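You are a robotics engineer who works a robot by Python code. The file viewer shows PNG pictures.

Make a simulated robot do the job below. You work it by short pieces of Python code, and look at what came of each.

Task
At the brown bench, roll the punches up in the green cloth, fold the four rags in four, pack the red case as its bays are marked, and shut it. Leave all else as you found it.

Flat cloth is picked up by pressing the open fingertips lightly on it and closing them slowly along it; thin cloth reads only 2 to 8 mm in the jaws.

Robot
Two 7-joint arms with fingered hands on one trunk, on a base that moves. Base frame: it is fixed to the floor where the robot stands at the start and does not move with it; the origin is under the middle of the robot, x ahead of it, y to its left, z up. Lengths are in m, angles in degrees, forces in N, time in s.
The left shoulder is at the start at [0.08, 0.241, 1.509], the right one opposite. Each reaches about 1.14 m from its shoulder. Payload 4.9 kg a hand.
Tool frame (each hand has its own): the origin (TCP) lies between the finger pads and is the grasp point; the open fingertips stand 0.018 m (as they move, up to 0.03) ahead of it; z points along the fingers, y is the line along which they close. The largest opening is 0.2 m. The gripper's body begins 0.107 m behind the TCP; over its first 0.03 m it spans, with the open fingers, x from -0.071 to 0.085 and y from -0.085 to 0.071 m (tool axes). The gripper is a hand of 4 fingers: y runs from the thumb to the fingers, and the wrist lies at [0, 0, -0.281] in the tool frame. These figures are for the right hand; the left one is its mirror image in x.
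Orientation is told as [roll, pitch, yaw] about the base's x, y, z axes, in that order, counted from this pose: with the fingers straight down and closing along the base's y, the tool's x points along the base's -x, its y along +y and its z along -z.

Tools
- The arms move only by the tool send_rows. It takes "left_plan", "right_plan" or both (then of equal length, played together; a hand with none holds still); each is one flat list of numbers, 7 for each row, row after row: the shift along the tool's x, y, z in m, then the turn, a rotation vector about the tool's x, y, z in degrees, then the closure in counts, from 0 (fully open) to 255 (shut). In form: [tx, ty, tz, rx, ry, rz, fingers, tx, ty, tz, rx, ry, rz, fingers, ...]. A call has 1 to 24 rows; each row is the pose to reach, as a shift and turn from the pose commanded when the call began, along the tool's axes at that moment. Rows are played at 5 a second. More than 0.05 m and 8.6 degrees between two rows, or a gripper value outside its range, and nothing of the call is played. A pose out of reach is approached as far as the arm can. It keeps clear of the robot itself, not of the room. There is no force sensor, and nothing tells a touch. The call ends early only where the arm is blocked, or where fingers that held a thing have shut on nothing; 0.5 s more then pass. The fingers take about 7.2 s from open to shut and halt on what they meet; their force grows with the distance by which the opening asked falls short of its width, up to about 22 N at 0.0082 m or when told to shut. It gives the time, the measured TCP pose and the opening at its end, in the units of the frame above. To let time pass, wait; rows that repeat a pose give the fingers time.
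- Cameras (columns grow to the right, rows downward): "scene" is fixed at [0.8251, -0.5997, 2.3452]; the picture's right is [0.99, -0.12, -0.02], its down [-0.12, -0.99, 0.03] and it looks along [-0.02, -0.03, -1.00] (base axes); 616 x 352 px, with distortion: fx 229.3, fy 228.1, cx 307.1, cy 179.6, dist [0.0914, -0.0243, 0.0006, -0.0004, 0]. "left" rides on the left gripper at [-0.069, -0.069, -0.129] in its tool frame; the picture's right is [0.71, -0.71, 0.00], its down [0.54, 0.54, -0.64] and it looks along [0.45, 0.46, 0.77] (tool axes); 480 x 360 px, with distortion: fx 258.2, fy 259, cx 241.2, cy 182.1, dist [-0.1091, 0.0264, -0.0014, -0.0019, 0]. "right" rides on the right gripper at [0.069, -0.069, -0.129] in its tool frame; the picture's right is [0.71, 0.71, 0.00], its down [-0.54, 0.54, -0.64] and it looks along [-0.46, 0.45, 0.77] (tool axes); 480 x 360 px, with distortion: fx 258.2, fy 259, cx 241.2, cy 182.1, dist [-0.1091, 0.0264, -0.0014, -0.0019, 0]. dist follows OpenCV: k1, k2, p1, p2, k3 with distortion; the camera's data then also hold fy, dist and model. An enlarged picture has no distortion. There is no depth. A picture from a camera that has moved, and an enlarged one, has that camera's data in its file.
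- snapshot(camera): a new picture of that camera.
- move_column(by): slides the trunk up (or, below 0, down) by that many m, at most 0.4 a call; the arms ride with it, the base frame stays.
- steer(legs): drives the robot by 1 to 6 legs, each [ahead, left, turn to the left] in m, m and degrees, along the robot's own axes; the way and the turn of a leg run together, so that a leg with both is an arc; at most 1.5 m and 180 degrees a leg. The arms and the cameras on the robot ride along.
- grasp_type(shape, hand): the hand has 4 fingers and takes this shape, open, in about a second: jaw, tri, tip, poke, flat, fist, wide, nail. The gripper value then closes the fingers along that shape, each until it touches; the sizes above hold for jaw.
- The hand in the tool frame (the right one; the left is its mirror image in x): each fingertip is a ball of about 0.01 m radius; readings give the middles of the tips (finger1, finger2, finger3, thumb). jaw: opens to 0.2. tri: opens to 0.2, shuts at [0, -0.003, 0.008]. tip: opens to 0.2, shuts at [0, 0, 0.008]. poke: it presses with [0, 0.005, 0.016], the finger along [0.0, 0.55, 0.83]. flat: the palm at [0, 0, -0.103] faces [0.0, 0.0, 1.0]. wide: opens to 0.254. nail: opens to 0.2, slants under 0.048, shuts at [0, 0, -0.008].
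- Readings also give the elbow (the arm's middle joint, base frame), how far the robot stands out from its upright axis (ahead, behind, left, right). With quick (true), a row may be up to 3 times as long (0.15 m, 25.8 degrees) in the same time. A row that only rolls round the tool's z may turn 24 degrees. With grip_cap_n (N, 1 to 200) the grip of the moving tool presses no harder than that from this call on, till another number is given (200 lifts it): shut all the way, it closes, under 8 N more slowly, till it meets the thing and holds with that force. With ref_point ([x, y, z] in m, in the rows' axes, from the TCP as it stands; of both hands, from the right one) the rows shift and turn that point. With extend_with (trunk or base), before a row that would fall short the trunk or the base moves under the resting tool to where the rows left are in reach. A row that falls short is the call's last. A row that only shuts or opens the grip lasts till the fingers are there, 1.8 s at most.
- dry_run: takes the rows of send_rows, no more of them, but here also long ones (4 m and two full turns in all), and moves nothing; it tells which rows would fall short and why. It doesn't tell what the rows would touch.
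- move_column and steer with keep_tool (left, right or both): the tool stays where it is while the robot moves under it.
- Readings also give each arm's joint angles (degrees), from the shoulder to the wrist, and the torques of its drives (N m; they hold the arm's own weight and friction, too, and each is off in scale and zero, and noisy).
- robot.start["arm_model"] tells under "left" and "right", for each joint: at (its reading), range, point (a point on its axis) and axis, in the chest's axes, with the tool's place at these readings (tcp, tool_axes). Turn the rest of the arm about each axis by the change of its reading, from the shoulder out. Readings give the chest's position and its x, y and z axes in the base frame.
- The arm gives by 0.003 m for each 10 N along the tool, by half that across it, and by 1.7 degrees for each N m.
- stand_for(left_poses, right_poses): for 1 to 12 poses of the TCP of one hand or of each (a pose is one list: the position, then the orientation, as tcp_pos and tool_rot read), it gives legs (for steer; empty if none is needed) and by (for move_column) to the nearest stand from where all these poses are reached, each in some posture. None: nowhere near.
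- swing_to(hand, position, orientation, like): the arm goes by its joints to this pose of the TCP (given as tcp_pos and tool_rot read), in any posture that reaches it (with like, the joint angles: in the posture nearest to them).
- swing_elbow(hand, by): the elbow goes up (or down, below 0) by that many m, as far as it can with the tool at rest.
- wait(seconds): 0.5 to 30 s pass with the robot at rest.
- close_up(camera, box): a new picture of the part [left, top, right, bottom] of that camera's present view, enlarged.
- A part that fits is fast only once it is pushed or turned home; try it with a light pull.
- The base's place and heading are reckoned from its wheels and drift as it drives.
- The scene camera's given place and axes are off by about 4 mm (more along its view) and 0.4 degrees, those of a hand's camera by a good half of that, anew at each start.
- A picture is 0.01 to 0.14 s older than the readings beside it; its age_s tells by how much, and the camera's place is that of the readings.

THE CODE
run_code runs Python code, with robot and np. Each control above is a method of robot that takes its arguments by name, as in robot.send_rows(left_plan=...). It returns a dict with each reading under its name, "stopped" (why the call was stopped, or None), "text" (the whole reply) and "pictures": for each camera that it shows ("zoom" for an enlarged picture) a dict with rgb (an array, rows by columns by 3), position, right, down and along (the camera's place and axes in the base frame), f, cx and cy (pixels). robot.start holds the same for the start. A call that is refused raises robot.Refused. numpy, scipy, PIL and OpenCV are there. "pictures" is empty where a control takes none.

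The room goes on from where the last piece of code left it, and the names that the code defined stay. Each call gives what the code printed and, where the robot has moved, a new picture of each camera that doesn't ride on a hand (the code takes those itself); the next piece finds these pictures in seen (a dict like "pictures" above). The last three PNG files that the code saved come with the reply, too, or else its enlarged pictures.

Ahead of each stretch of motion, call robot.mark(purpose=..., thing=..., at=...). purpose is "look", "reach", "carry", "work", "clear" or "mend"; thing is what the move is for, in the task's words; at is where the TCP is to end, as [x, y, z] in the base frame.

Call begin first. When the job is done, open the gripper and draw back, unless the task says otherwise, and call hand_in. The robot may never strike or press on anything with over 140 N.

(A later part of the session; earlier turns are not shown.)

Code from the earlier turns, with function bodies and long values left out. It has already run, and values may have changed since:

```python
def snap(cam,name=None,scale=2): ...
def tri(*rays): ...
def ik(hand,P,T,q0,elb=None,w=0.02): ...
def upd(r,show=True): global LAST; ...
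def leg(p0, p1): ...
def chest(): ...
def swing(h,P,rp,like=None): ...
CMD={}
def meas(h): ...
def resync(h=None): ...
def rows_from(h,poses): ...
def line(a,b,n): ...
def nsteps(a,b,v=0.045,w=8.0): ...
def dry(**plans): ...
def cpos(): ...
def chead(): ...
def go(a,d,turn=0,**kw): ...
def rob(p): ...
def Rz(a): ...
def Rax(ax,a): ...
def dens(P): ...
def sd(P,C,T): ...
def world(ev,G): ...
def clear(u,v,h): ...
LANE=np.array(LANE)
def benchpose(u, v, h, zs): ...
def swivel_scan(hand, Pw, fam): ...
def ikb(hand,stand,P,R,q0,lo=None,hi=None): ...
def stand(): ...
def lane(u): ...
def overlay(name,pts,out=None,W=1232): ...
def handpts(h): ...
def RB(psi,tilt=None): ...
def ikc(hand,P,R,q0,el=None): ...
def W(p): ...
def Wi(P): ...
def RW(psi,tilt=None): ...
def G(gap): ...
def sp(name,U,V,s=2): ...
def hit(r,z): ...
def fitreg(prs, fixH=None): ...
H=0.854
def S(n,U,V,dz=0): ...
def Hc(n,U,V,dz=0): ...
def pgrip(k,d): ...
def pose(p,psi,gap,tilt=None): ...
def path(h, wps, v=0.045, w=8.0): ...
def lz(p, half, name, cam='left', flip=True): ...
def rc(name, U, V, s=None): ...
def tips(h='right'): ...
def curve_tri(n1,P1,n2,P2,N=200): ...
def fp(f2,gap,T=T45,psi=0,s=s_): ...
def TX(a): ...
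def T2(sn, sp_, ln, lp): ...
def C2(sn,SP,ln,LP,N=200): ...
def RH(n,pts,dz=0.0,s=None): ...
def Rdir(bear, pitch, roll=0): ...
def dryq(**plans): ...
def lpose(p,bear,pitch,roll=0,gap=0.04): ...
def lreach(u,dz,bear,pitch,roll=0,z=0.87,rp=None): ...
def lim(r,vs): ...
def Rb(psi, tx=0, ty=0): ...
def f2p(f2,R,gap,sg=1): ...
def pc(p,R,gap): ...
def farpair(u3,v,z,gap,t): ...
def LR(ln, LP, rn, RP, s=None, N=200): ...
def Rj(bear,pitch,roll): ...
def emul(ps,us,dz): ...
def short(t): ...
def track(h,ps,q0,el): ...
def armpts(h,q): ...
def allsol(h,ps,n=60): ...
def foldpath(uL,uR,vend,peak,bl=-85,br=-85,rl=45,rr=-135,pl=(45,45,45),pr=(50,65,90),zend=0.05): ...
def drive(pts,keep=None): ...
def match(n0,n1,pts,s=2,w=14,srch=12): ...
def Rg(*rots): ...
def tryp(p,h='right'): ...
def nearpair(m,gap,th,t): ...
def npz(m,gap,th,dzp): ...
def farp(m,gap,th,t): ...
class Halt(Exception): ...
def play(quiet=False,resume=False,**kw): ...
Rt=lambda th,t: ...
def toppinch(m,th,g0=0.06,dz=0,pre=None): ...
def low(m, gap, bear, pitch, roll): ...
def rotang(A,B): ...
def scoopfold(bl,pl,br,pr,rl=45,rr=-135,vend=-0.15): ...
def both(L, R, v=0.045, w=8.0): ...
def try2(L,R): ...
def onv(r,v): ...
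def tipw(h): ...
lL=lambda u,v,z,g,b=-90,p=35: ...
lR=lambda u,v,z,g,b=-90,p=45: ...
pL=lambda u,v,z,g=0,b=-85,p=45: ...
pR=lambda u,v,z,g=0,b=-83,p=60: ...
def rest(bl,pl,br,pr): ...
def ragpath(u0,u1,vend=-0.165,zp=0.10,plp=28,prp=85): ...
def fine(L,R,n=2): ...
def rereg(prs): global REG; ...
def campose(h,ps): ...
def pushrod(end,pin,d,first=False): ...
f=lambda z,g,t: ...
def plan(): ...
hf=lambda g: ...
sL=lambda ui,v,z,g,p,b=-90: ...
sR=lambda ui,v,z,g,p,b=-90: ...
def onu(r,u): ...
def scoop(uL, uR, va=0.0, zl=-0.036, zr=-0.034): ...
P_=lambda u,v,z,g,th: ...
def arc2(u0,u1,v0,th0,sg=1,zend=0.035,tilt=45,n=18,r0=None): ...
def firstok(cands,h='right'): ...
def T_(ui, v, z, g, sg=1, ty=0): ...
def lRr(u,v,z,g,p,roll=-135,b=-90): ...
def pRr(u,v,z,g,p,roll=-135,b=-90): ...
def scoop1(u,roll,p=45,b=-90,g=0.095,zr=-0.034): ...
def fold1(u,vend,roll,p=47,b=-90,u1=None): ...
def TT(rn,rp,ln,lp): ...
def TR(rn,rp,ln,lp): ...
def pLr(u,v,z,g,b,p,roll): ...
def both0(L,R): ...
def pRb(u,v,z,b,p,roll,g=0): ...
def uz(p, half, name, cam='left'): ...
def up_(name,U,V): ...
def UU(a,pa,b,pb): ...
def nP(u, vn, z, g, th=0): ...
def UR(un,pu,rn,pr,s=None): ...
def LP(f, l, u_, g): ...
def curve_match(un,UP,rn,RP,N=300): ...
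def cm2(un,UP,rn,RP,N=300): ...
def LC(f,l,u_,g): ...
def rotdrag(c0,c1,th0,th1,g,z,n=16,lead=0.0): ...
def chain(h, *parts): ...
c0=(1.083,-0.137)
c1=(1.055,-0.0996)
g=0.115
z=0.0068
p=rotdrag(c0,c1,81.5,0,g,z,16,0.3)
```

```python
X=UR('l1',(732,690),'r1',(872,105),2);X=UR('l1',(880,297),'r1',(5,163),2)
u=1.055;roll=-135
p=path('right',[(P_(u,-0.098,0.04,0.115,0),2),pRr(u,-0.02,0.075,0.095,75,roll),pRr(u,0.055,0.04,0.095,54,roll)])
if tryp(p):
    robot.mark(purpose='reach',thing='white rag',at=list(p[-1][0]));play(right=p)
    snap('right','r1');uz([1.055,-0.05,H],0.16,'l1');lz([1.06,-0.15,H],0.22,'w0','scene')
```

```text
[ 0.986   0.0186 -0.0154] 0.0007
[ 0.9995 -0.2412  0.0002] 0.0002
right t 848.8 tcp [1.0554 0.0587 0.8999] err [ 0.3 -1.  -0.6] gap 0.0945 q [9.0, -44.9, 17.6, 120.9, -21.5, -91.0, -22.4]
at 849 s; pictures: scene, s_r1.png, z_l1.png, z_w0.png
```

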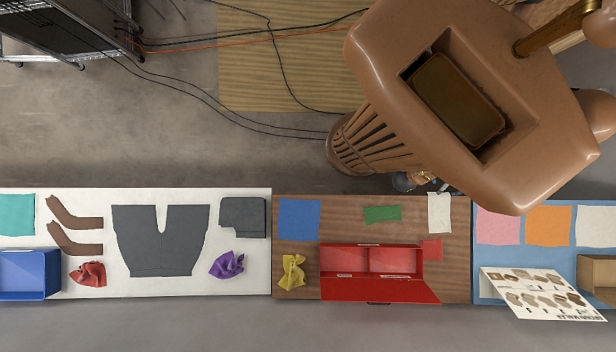

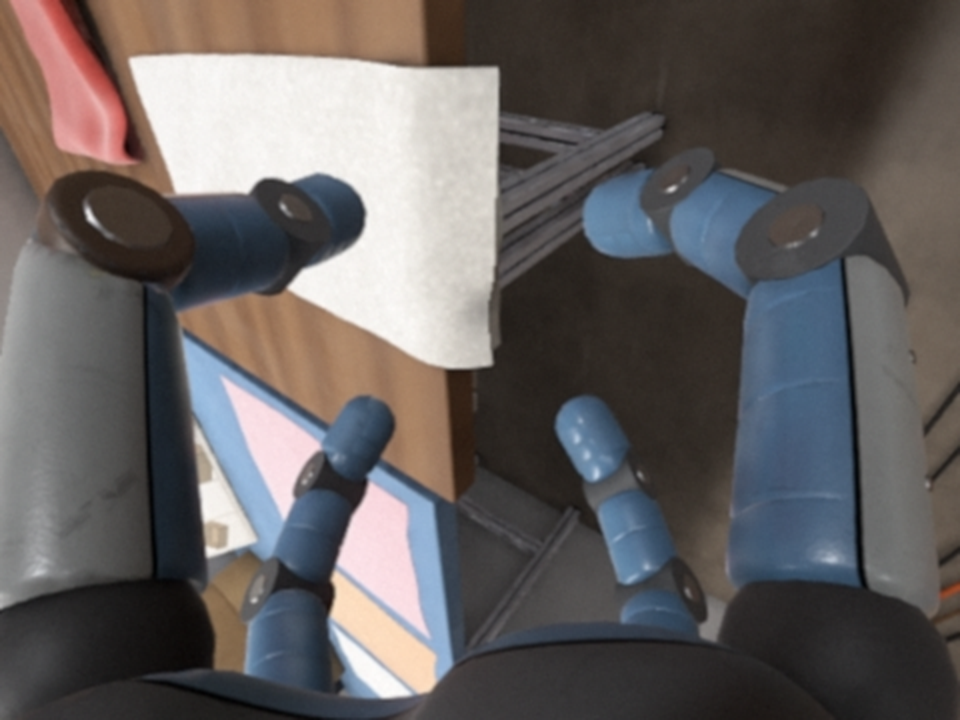

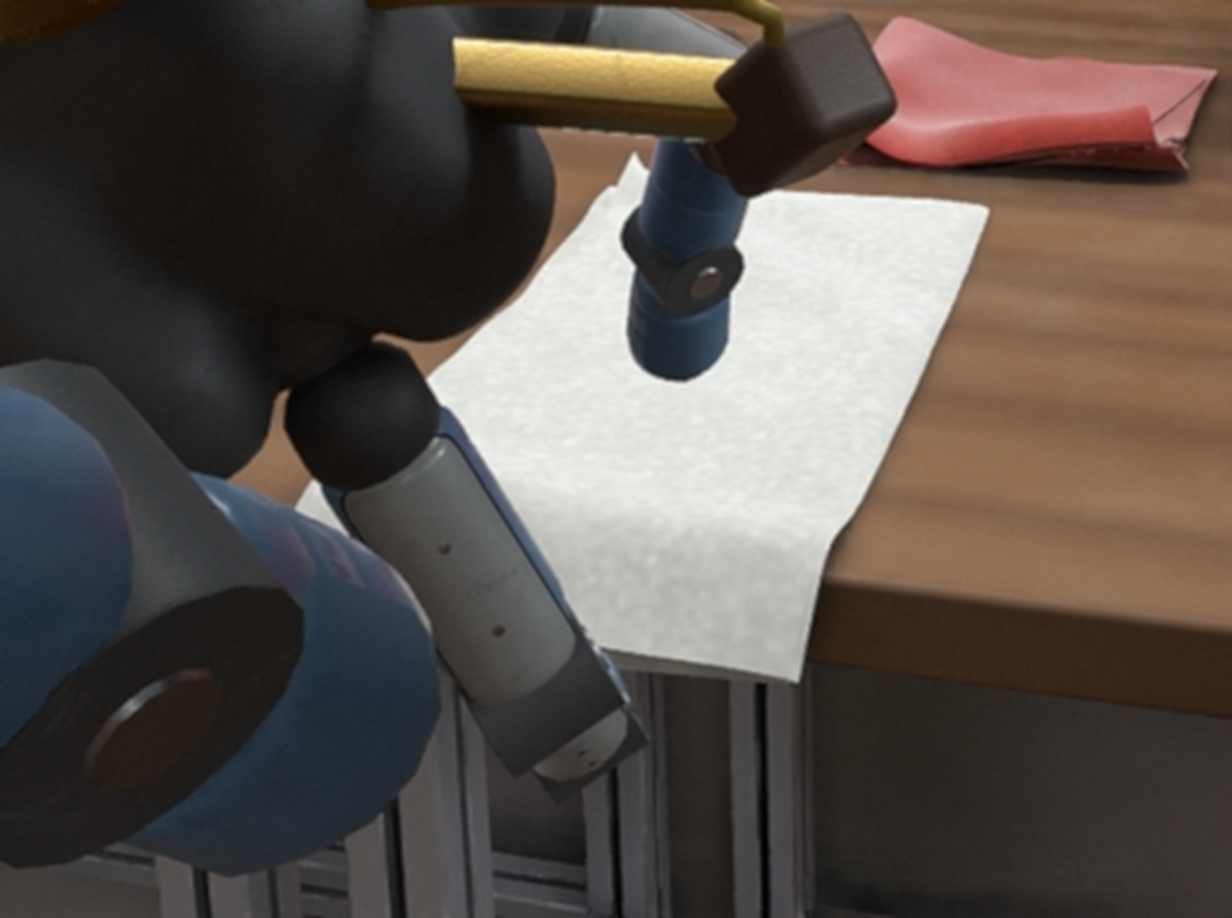

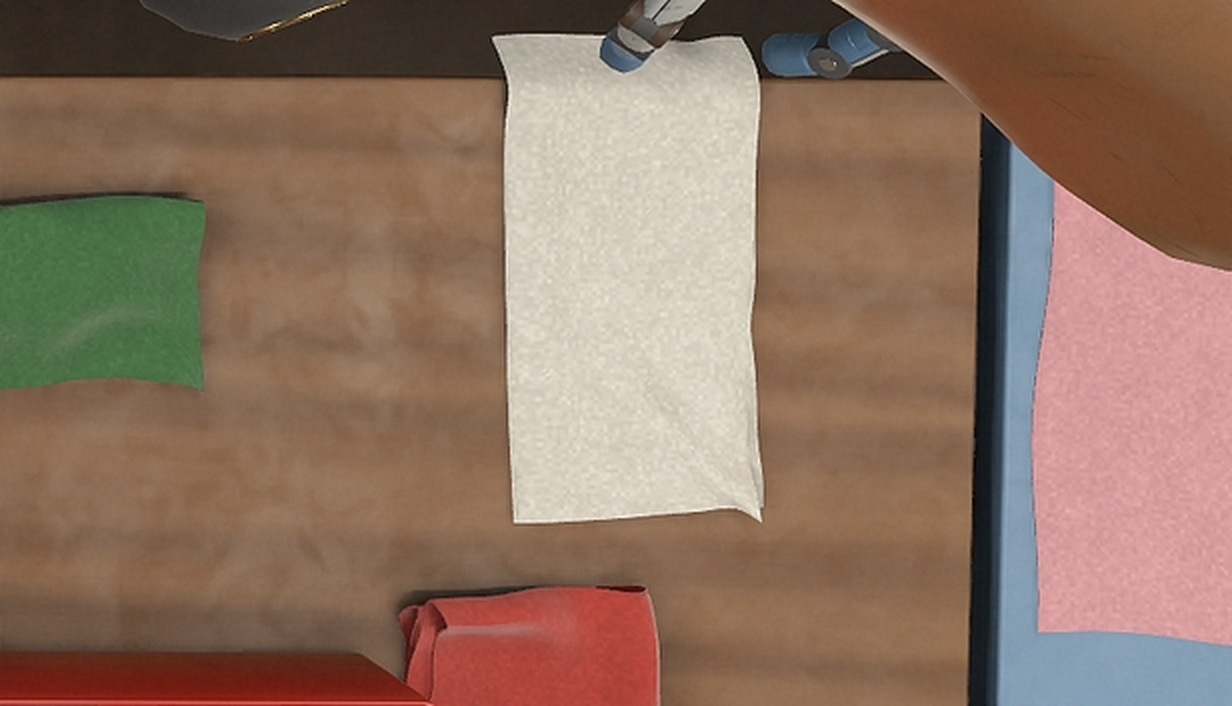

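```python
lz([1.06,0.015,H-0.015],0.1,'r2','right',False);lz([1.06,0.0,H],0.09,'w1','scene');uz([1.04,0.015,H-0.015],0.08,'l2')
for q in [(494,37),(742,37),(510,78),(760,78),(514,522),(762,520),(640,42)]:print(q,S('w0',*q).round(4))
```

```text
(494, 37) [0.9822 0.0208 0.854 ]
(742, 37) [1.1139 0.0212 0.854 ]
(510, 78) [ 0.9912 -0.0012  0.854 ]
(760, 78) [ 1.1239 -0.0008  0.854 ]
(514, 522) [ 0.9977 -0.2412  0.854 ]
(762, 520) [ 1.1301 -0.2393  0.854 ]
(640, 42) [1.0599 0.0184 0.854 ]
at 849 s; pictures: z_r2.png, z_w1.png, z_l2.png
```

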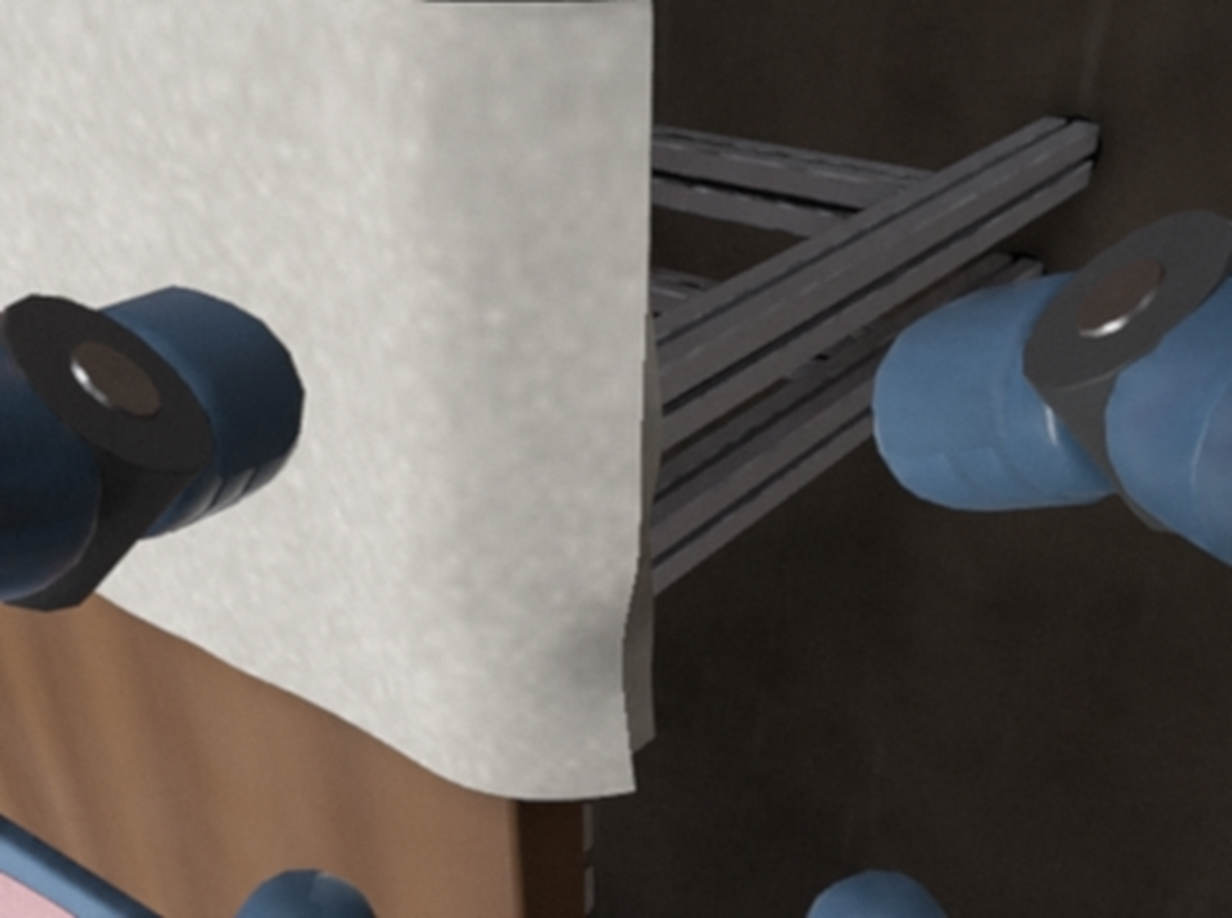

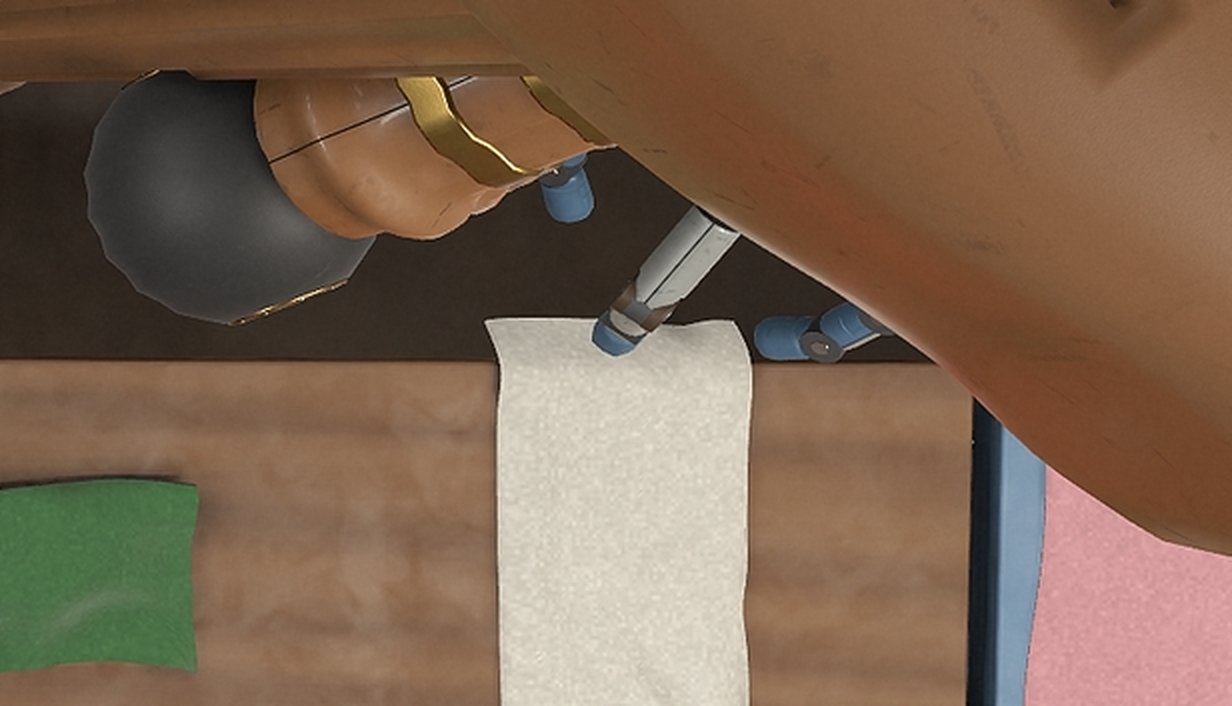

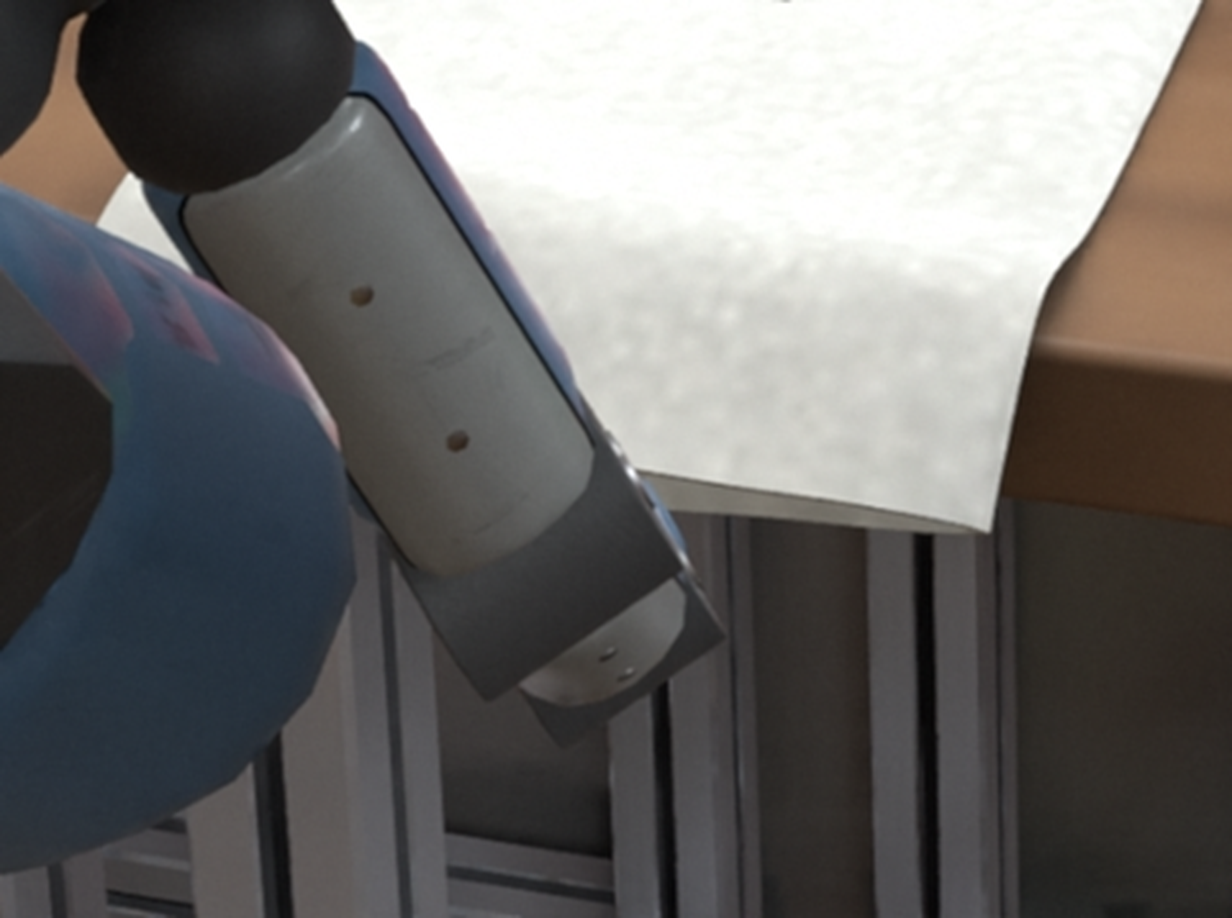

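```python
def onplane_u(ray_,u):
    o,d=ray_;a=Wi(o);b=Wi(o+d);t=(u-a[0])/(b[0]-a[0]);return a+t*(b-a)-[0,0,H]
for lp in [(690,511),(800,521),(900,529),(990,531),(650,472),(800,497)]:
    best=None
    curve=[(653,5),(650,200),(648,315),(661,420),(655,500),(652,640),(654,735)] if lp[1]>505 else [(653,5),(650,200),(645,330),(640,520),(624,640),(634,790)]
    c=np.array(curve,float)
    for s in np.linspace(0,len(c)-1,200):
        q=[np.interp(s,range(len(c)),c[:,0]),np.interp(s,range(len(c)),c[:,1])]
        X,e=tri(up_('l2',*lp),rc('r2',*q))
        if best is None or e[0]<best[0]:best=(e[0],Wi(X)-[0,0,H],q)
    print(lp,round(best[0],4),best[1].round(4),np.round(best[2]))
for u_ in(1.11,1.115,1.12,1.125):print(onplane_u(rc('r2',654,737),u_).round(4),onplane_u(rc('r2',634,790),u_).round(4))
```

```text
(690, 511) 0.0001 [ 1.0289  0.0175 -0.022 ] [648. 293.]
(800, 521) 0.0001 [ 1.0132  0.0186 -0.0204] [650. 187.]
(900, 529) 0.0001 [ 0.9994  0.0196 -0.0188] [652.  87.]
(990, 531) 0.0011 [ 0.9882  0.0205 -0.0169] [653.   5.]
(650, 472) 0.0 [ 1.0319  0.0229 -0.0134] [645. 337.]
(800, 497) 0.0 [ 1.0114  0.0231 -0.0138] [650. 191.]
[ 1.11    0.0234 -0.018 ] [ 1.11    0.0295 -0.003 ]
[ 1.115   0.0197 -0.0235] [ 1.115   0.026  -0.0079]
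[ 1.12    0.0161 -0.0289] [ 1.12    0.0226 -0.0129]
[ 1.125   0.0124 -0.0343] [ 1.125   0.0191 -0.0178]
at 849 s; pictures: none, as the robot has not moved
```

```python
u=1.055
p=path('right',[(lRr(u,0.052,-0.0395,0.102,46,roll),3)]+scoop1(u,roll,46,g=0.102,zr=-0.0395))
if tryp(p):
    robot.mark(purpose='reach',thing='white rag',at=list(p[-1][0]));play(right=p,grip_cap_n=12,resume=True)
    snap('right','r1');uz([1.055,-0.03,H],0.16,'l1')
```

```text
right t 855.1 tcp [1.0551 0.0064 0.8769] err [-0. -1. -0.] gap 0.0 q [7.6, -44.3, 20.4, 113.7, -25.4, -87.1, -21.4]
at 856 s; pictures: scene, s_r1.png, z_l1.png
```

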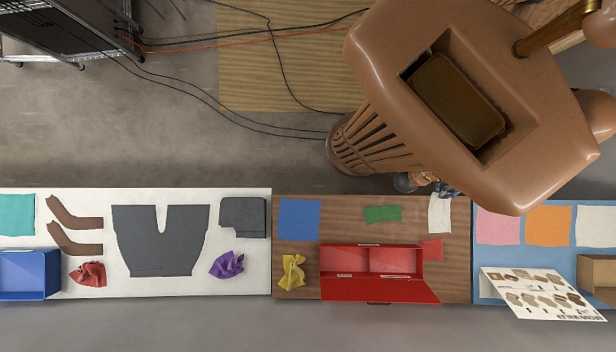

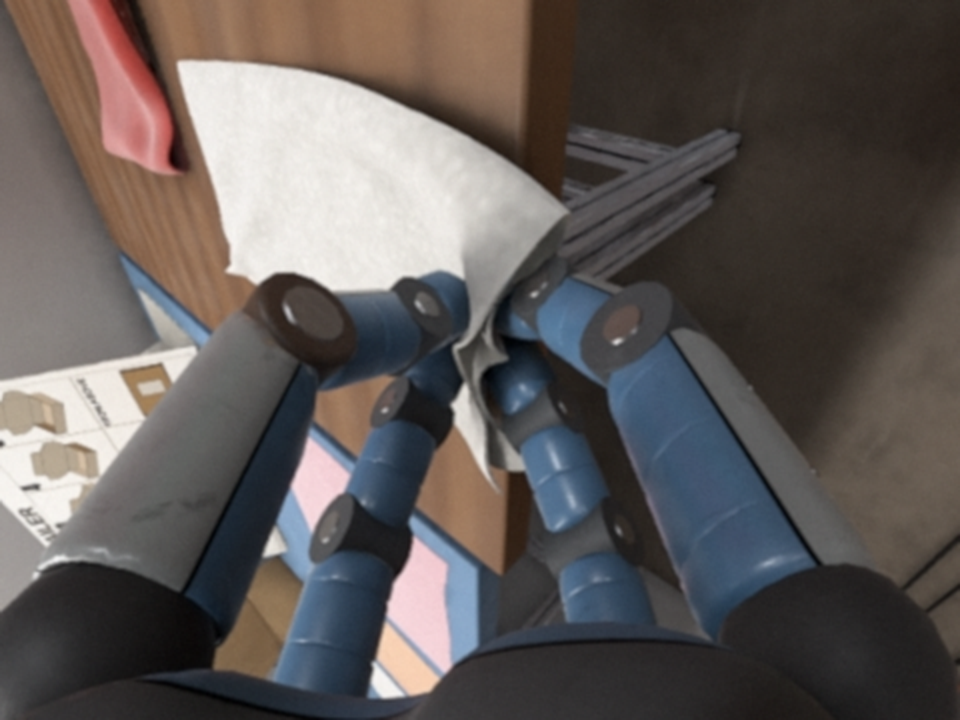

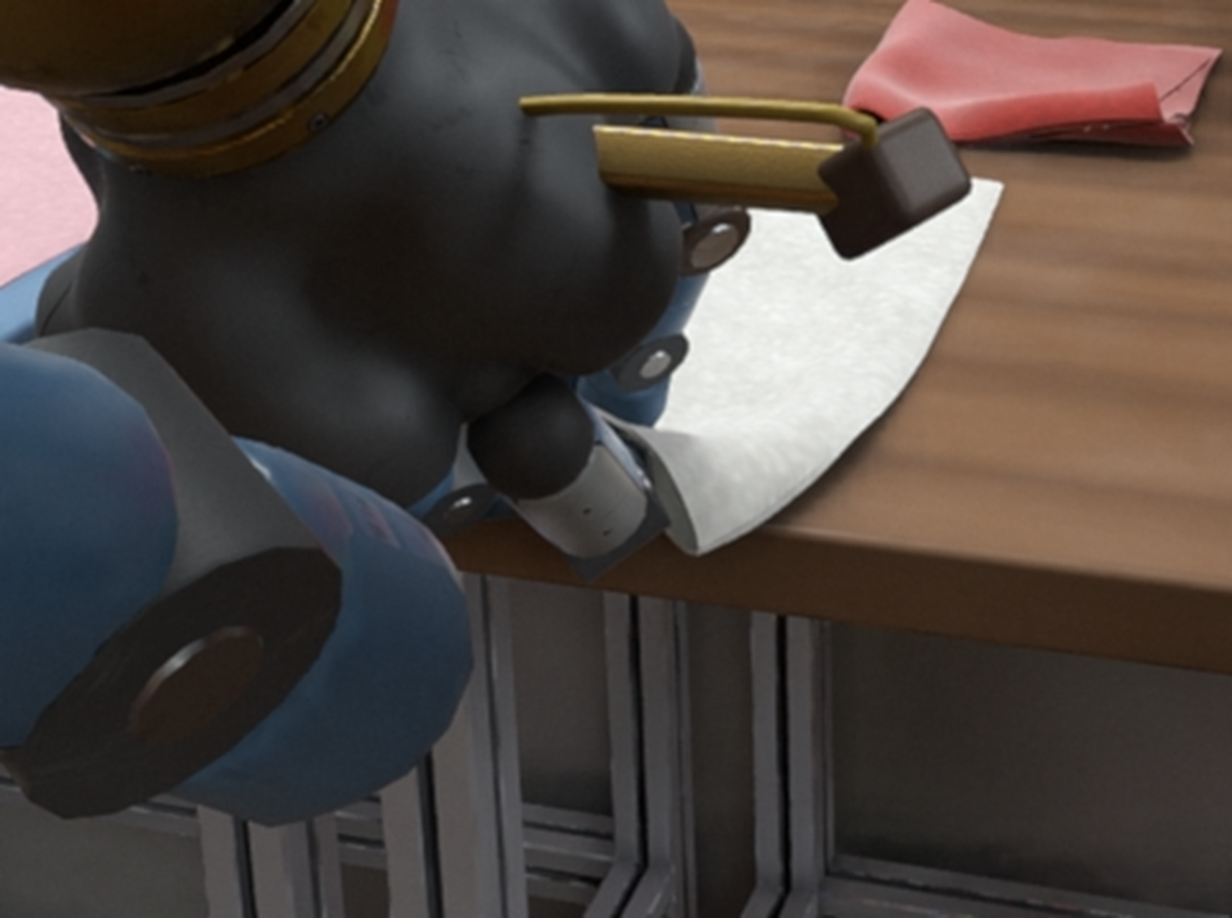

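```python
f=lambda s,v,z,pp:pRr(1.055+0.009*s,v,z,0,pp,roll)
wp=[(f(0,-0.003,0.04,56),2),(f(0.15,-0.028,0.074,70),3),(f(0.4,-0.075,0.094,83),3),(f(0.65,-0.13,0.092,93),3),(f(0.85,-0.175,0.068,101),3)]
p=path('right',wp)
if tryp(path('right',wp+[f(1,-0.21,0.028,112)])):
    robot.mark(purpose='work',thing='white rag',at=list(f(1,-0.205,0.03,108)[0]));play(right=p,resume=True)
    snap('right','r1');uz([1.055,-0.15,H+0.02],0.16,'l1');lz([1.06,-0.15,H],0.2,'w0','scene')
```

```text
right t 859.0 tcp [ 1.0626 -0.1771  0.9309] err [-0.1 -0.6  1. ] gap 0.0 q [-7.1, -51.0, 75.0, 91.8, 59.5, -84.7, -74.7]
at 859 s; pictures: scene, s_r1.png, z_l1.png, z_w0.png
```

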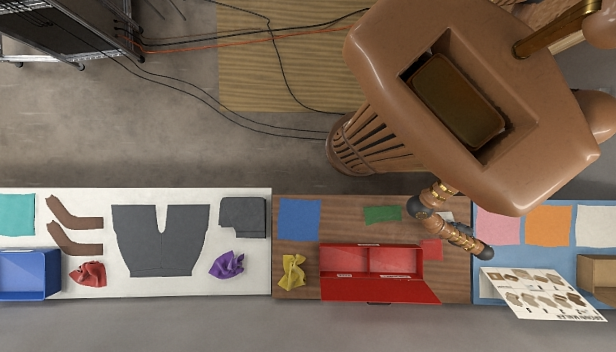

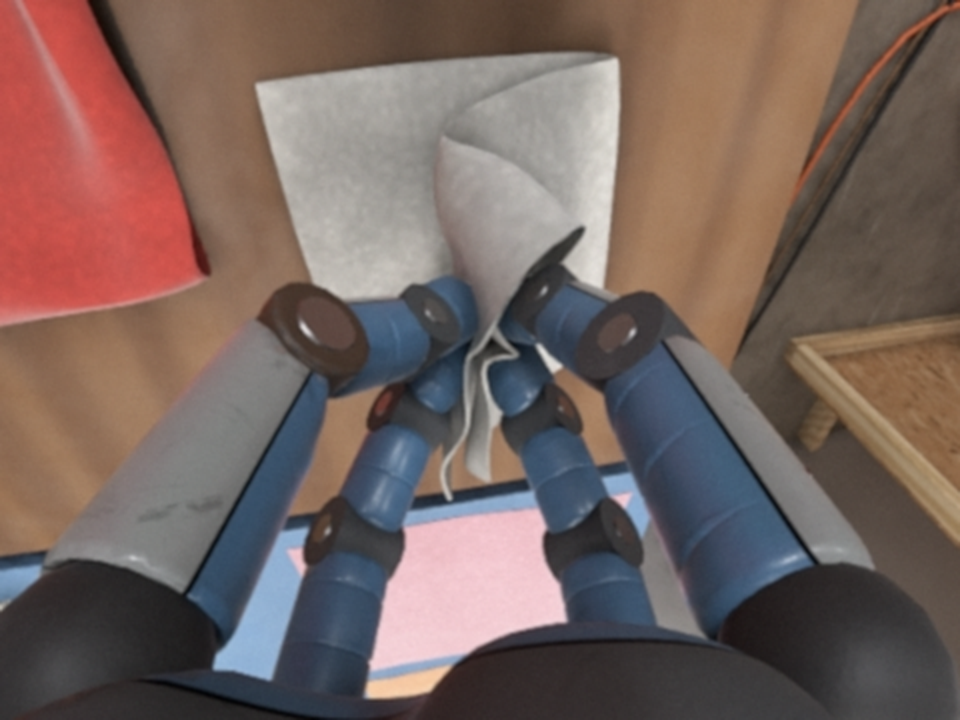

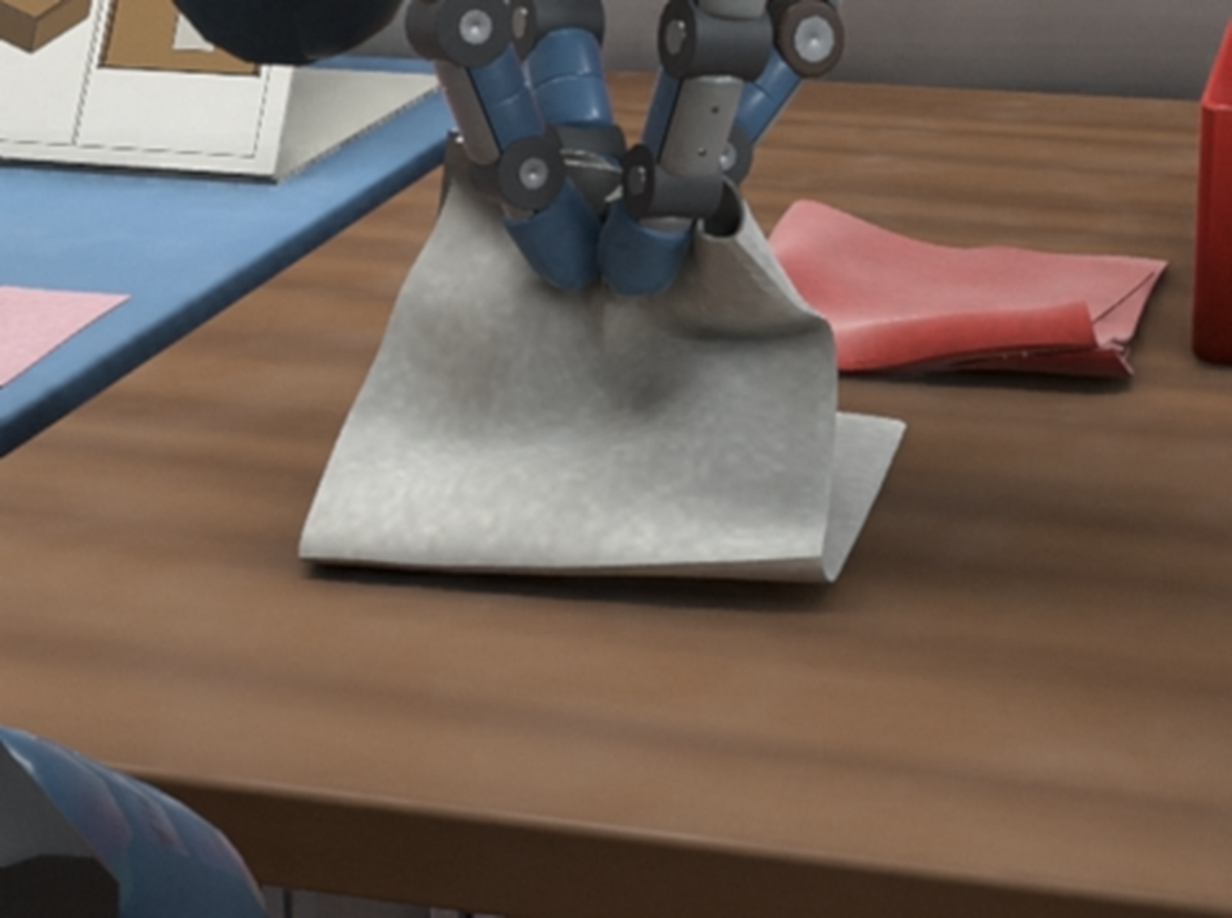

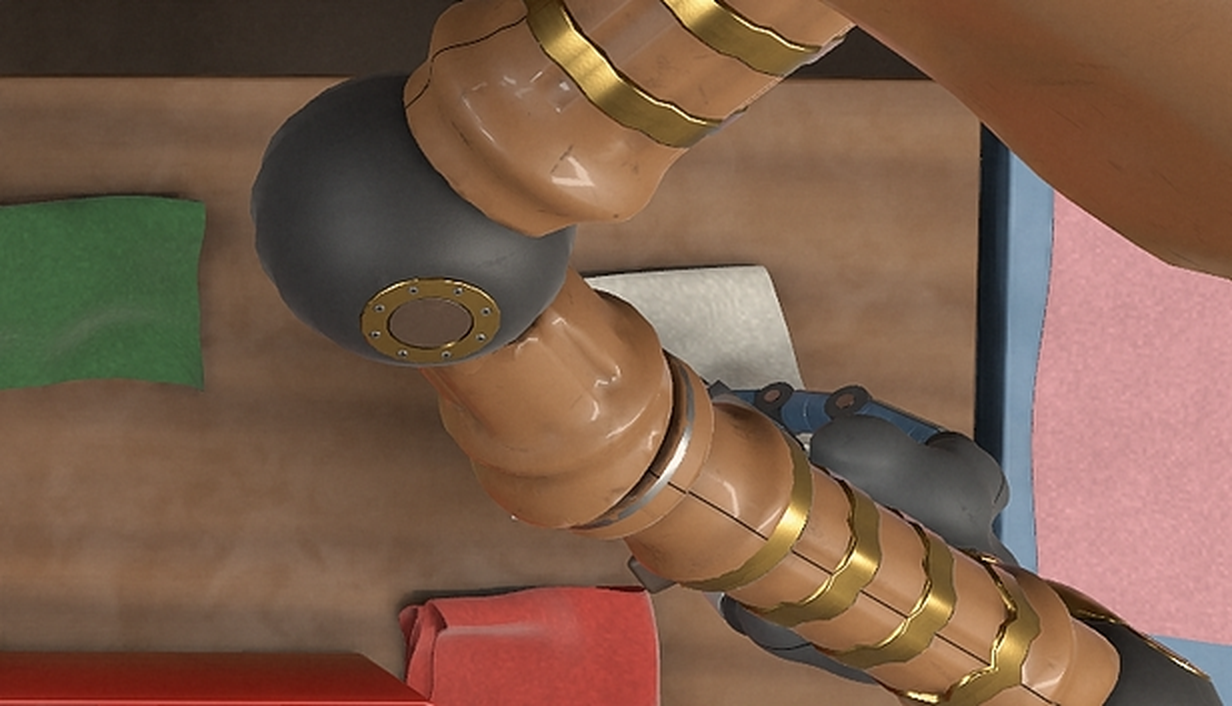

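```python
p=firstok([[(f(0.95,-0.196,0.046,pp-8),2),(f(1,-0.205,0.026,pp),2)] for pp in (124,120,116,112)])
robot.mark(purpose='work',thing='white rag',at=list(p[-1][0]));play(right=p,resume=True)
snap('right','r1');uz([1.055,-0.17,H+0.02],0.12,'l1');print(CMD['right'][1][:,2])
```

```text
cand 0 4
right t 860.3 tcp [ 1.0647 -0.2107  0.887 ] err [ 0.5 -1.3  0.4] gap 0.0 q [-30.4, -51.2, 88.0, 49.4, 81.0, -91.5, -99.0]
[ 0.0679  0.5551 -0.829 ]
at 860 s; pictures: scene, s_r1.png, z_l1.png
```

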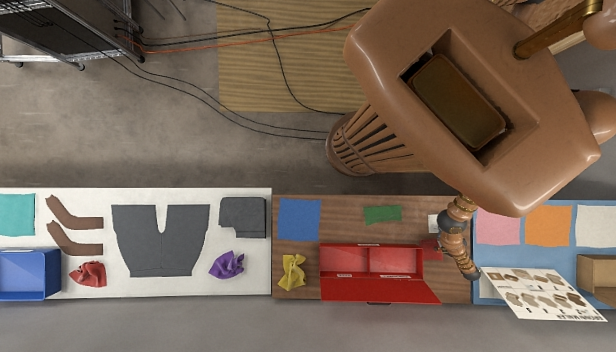

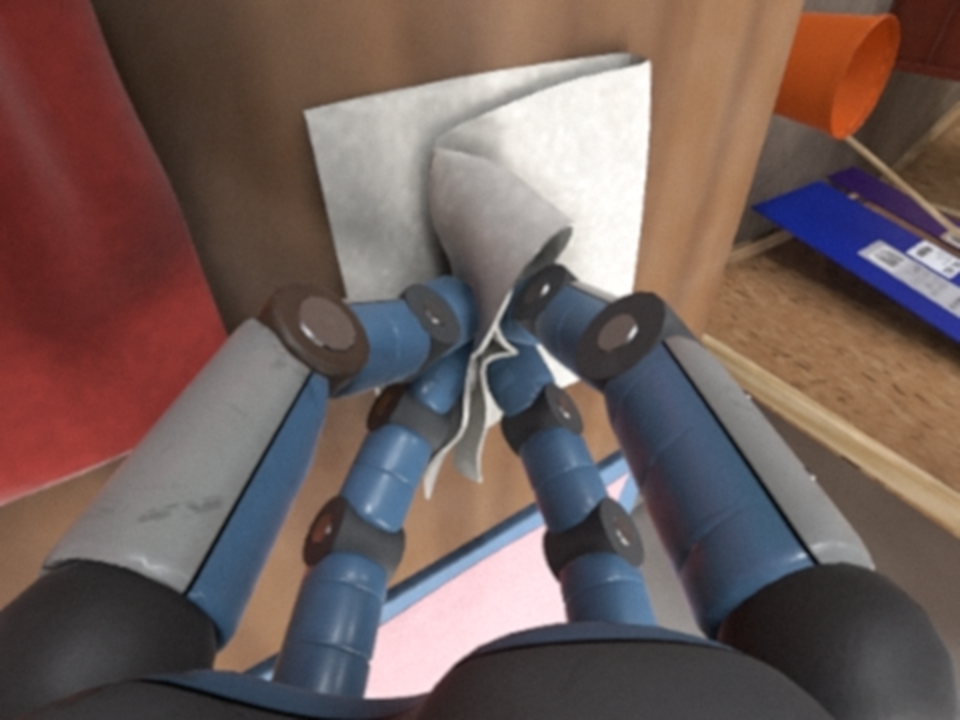

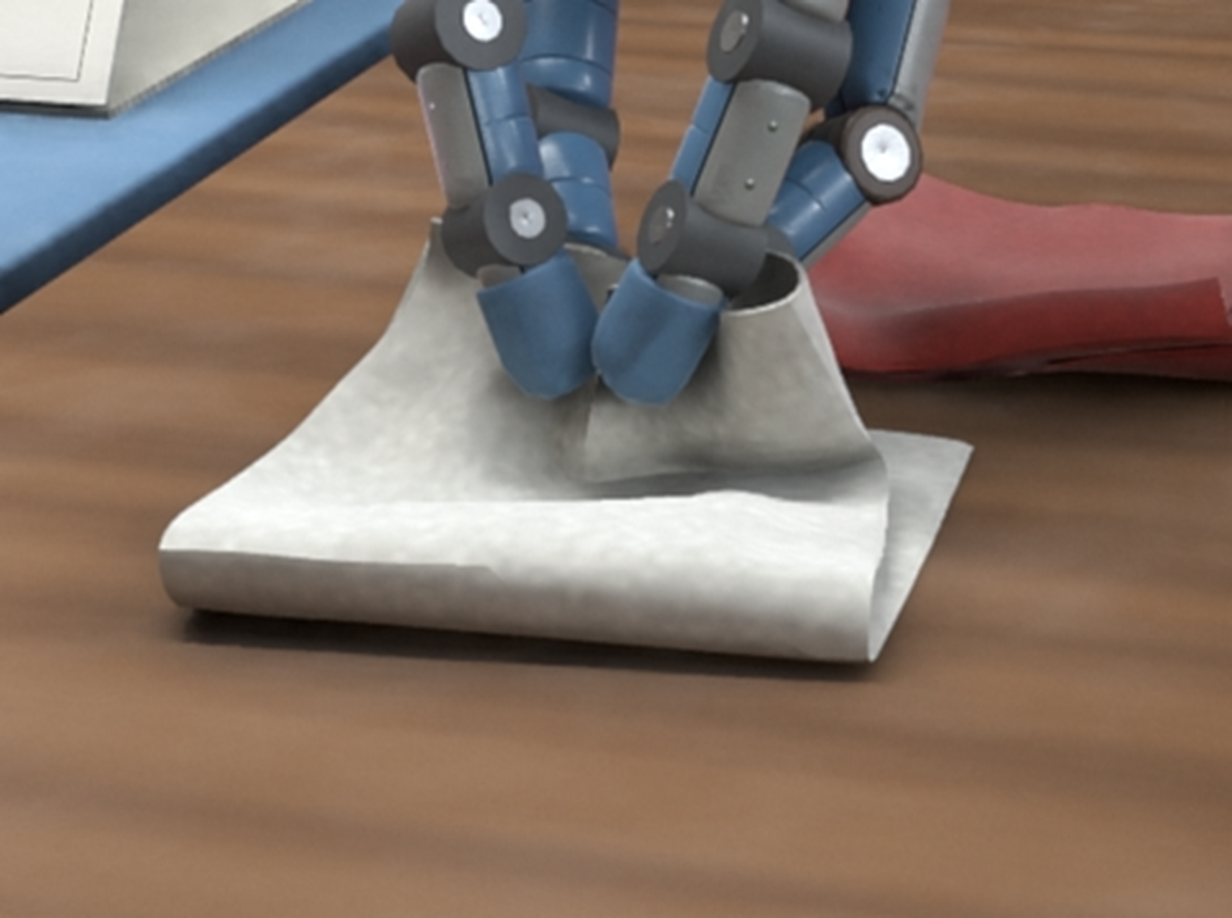

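```python
u=1.063
p=path('right',[(lRr(u,-0.203,0.031,0.035,112,roll),5),(lRr(u,-0.21,0.027,0.075,97,roll),6)])
if tryp(p):
    robot.mark(purpose='clear',thing='white rag',at=list(p[-1][0]));play(right=p,resume=True)
    snap('right','r1');uz([1.055,-0.17,H+0.02],0.12,'l1')
```

```text
right t 863.1 tcp [ 1.0634 -0.2456  0.886 ] err [ 0.2 -1.6  1.1] gap 0.0744 q [-14.3, -51.3, 77.4, 78.1, 58.6, -76.6, -80.6]
at 863 s; pictures: scene, s_r1.png, z_l1.png
```

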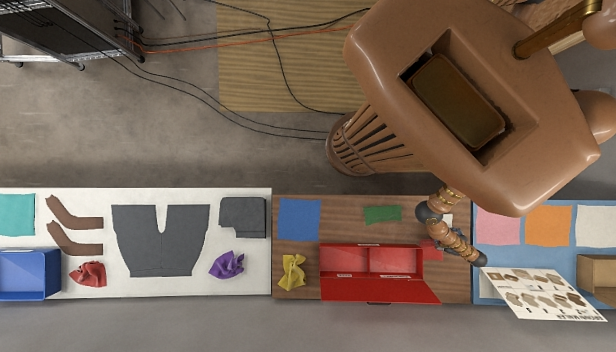

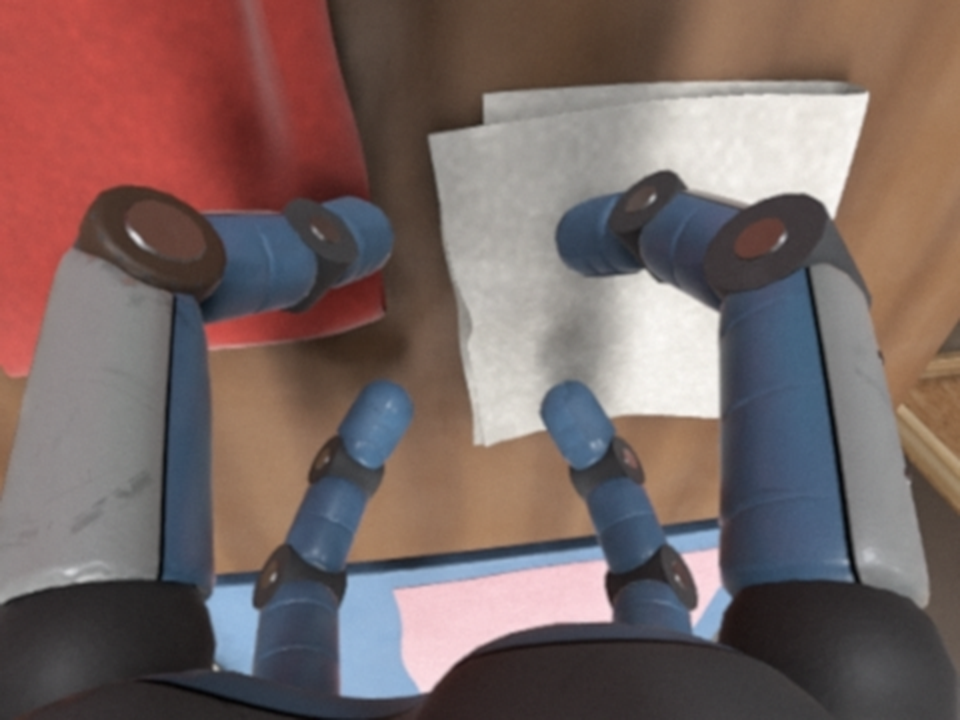

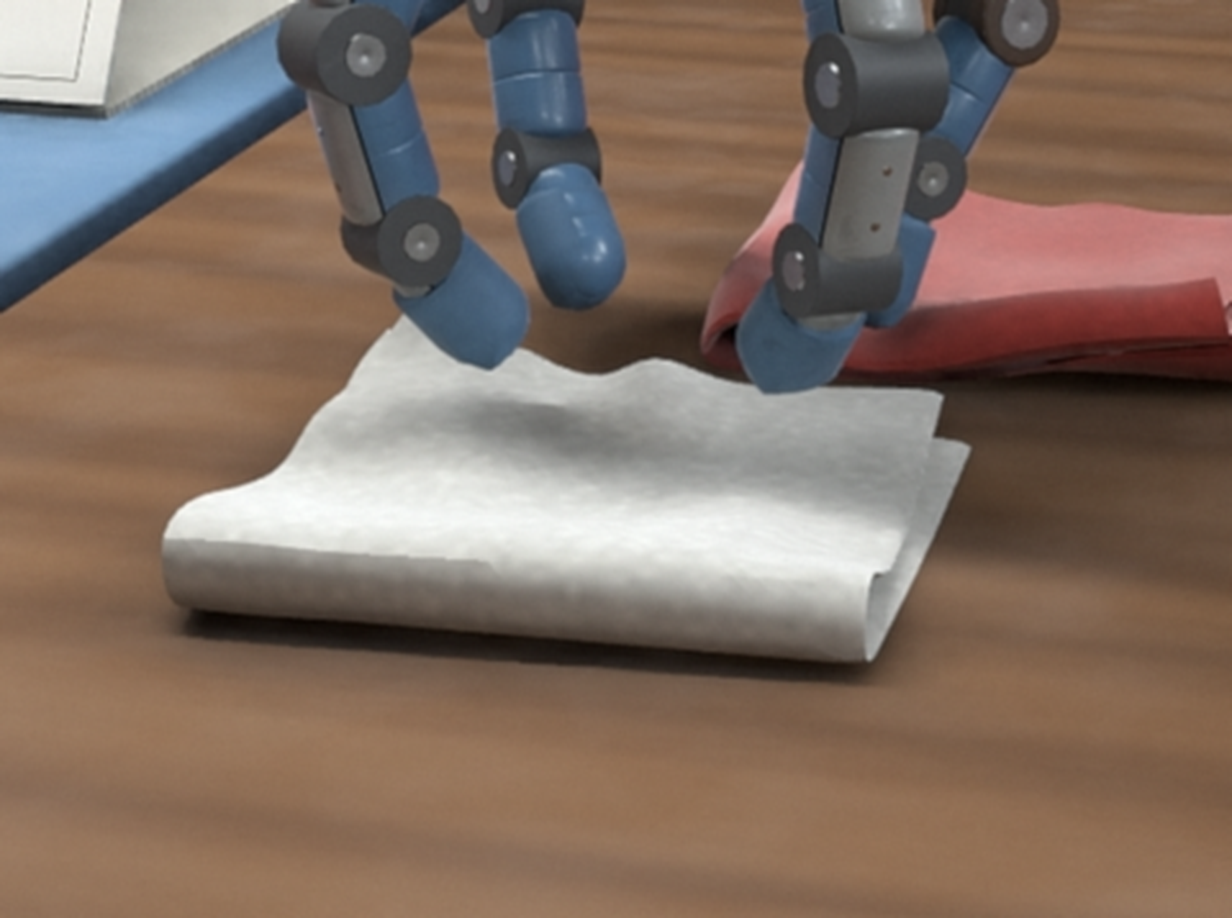

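```python
p=path('right',[(lRr(1.063,-0.205,0.06,0.08,95,roll),2),P_(1.06,-0.15,0.15,0.13,0)])
robot.mark(purpose='clear',thing='white rag',at=list(p[-1][0]));play(right=p)
snap('right','r1');uz([1.055,-0.17,H+0.02],0.16,'l1')
def laydown(uL,uR,top=0.262,v0=-0.03,rb=-85,vf=-0.187,zf=0.125,vend=-0.077):
    L=[pL(uL,v0+0.02,0.1,0,-90,30),pL(uL,v0,top,0,-85,17),pL(uL,v0-0.06,top-0.035,0,-85,17),pL(uL,vf+0.035,zf+0.045,0,-85,20),pL(uL,vf,zf,0,-85,24),pL(uL,vf+0.02,zf-0.016,0,-85,28),pL(uL,vf+0.052,zf-0.04,0,-87,34),pL(uL,vend-0.028,0.056,0,-88,41),pL(uL,vend,0.026,0,-90,48)]
    R=[pR(uR,v0+0.02,0.1,0,-90,48),pR(uR,v0,top,0,rb,50),pR(uR,v0-0.06,top-0.035,0,rb,50),pR(uR,vf+0.035,zf+0.045,0,rb,50),pR(uR,vf,zf,0,rb,50),pR(uR,vf+0.02,zf-0.016,0,rb,50),pR(uR,vf+0.052,zf-0.04,0,rb,50),pR(uR,vend-0.028,0.056,0,-88,50),pR(uR,vend,0.026,0,-90,50)]
    return L,R
def scoopwp(uL,uR):
    L=[pL(uL+0.04,0.12,0.04,0.08,-90,33),lL(uL+0.038,0.06,-0.036,0.08,-90,33),lL(uL+0.04,0.0105,-0.036,0.08,-90,33),lL(uL+0.024,0.006,0.0125,0,-90,35)]
    R=[pR(uR-0.04,0.055,0.04,0.095,-90,54),lR(uR-0.043,0.058,-0.034,0.095,-89,45),lR(uR-0.046,0.0108,-0.034,0.095,-90,45),lR(uR-0.024,0.007,0.0125,0,-90,47)]
    return L,R
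for us,uL in((-0.13,0.15),(-0.16,0.15),(-0.10,0.15),(-0.05,0.23)):
    uR=uL+0.27;L,R=scoopwp(uL,uR);L2,R2=laydown(uL+0.024,uR-0.024)
    print(us,uL,try2(emul(L+L2,us,0),emul(R+R2,us,0)))
```

```text
right t 864.6 tcp [ 1.0597 -0.1505  1.0134] err [-0.3 -0.5  1.4] gap 0.126 q [1.8, -51.8, 72.4, 113.3, 48.1, -91.0, -64.6]
[0, 1, 2, 3, 4, 5, 6, 7, 8, 9, 10, 11, 12] ['left hand would fall short: row 6, 9, 10, 12, 13 (row 6: the arm would meet the other arm; short by 0.044 m and 3.0 degrees; the last pose is in reach with the trunk moved by -0.15 m; with extend_with the robot looks for a place from which the rows are in reach)']
-0.13 0.15 False
[0, 1, 2, 3, 4, 5, 6, 7, 8, 9, 10, 11, 12] ['left hand would fall short: row 3, 6, 9, 10, 11, 12, 13 (row 3: the arm is stretched; short by 0.019 m and 0.0 degrees; the last pose is in reach with the trunk moved by -0.05 m; with extend_with the robot looks for a place from which the rows are in reach)']
-0.16 0.15 False
[0, 1, 2, 3, 4, 5, 6, 7, 8, 9, 10, 11, 12] ['left hand would fall short: row 6, 9, 11 (row 6: the arm would meet the other arm; short by 0.034 m and 3.0 degrees; another posture of the arm reaches the last pose; with extend_with the robot looks for a place from which the rows are in reach)']
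-0.1 0.15 False
[0, 1, 2, 3, 4, 5, 6, 7, 8, 9, 10, 11, 12] ['left hand would fall short: row 6, 9, 10, 11, 12, 13 (row 6: the arm would meet the other arm; short by 0.047 m and 4.0 degrees; another posture of the arm reaches the last pose; with extend_with the robot looks for a place from which the rows are in reach)']
-0.05 0.23 False
at 865 s; pictures: scene, s_r1.png, z_l1.png
```

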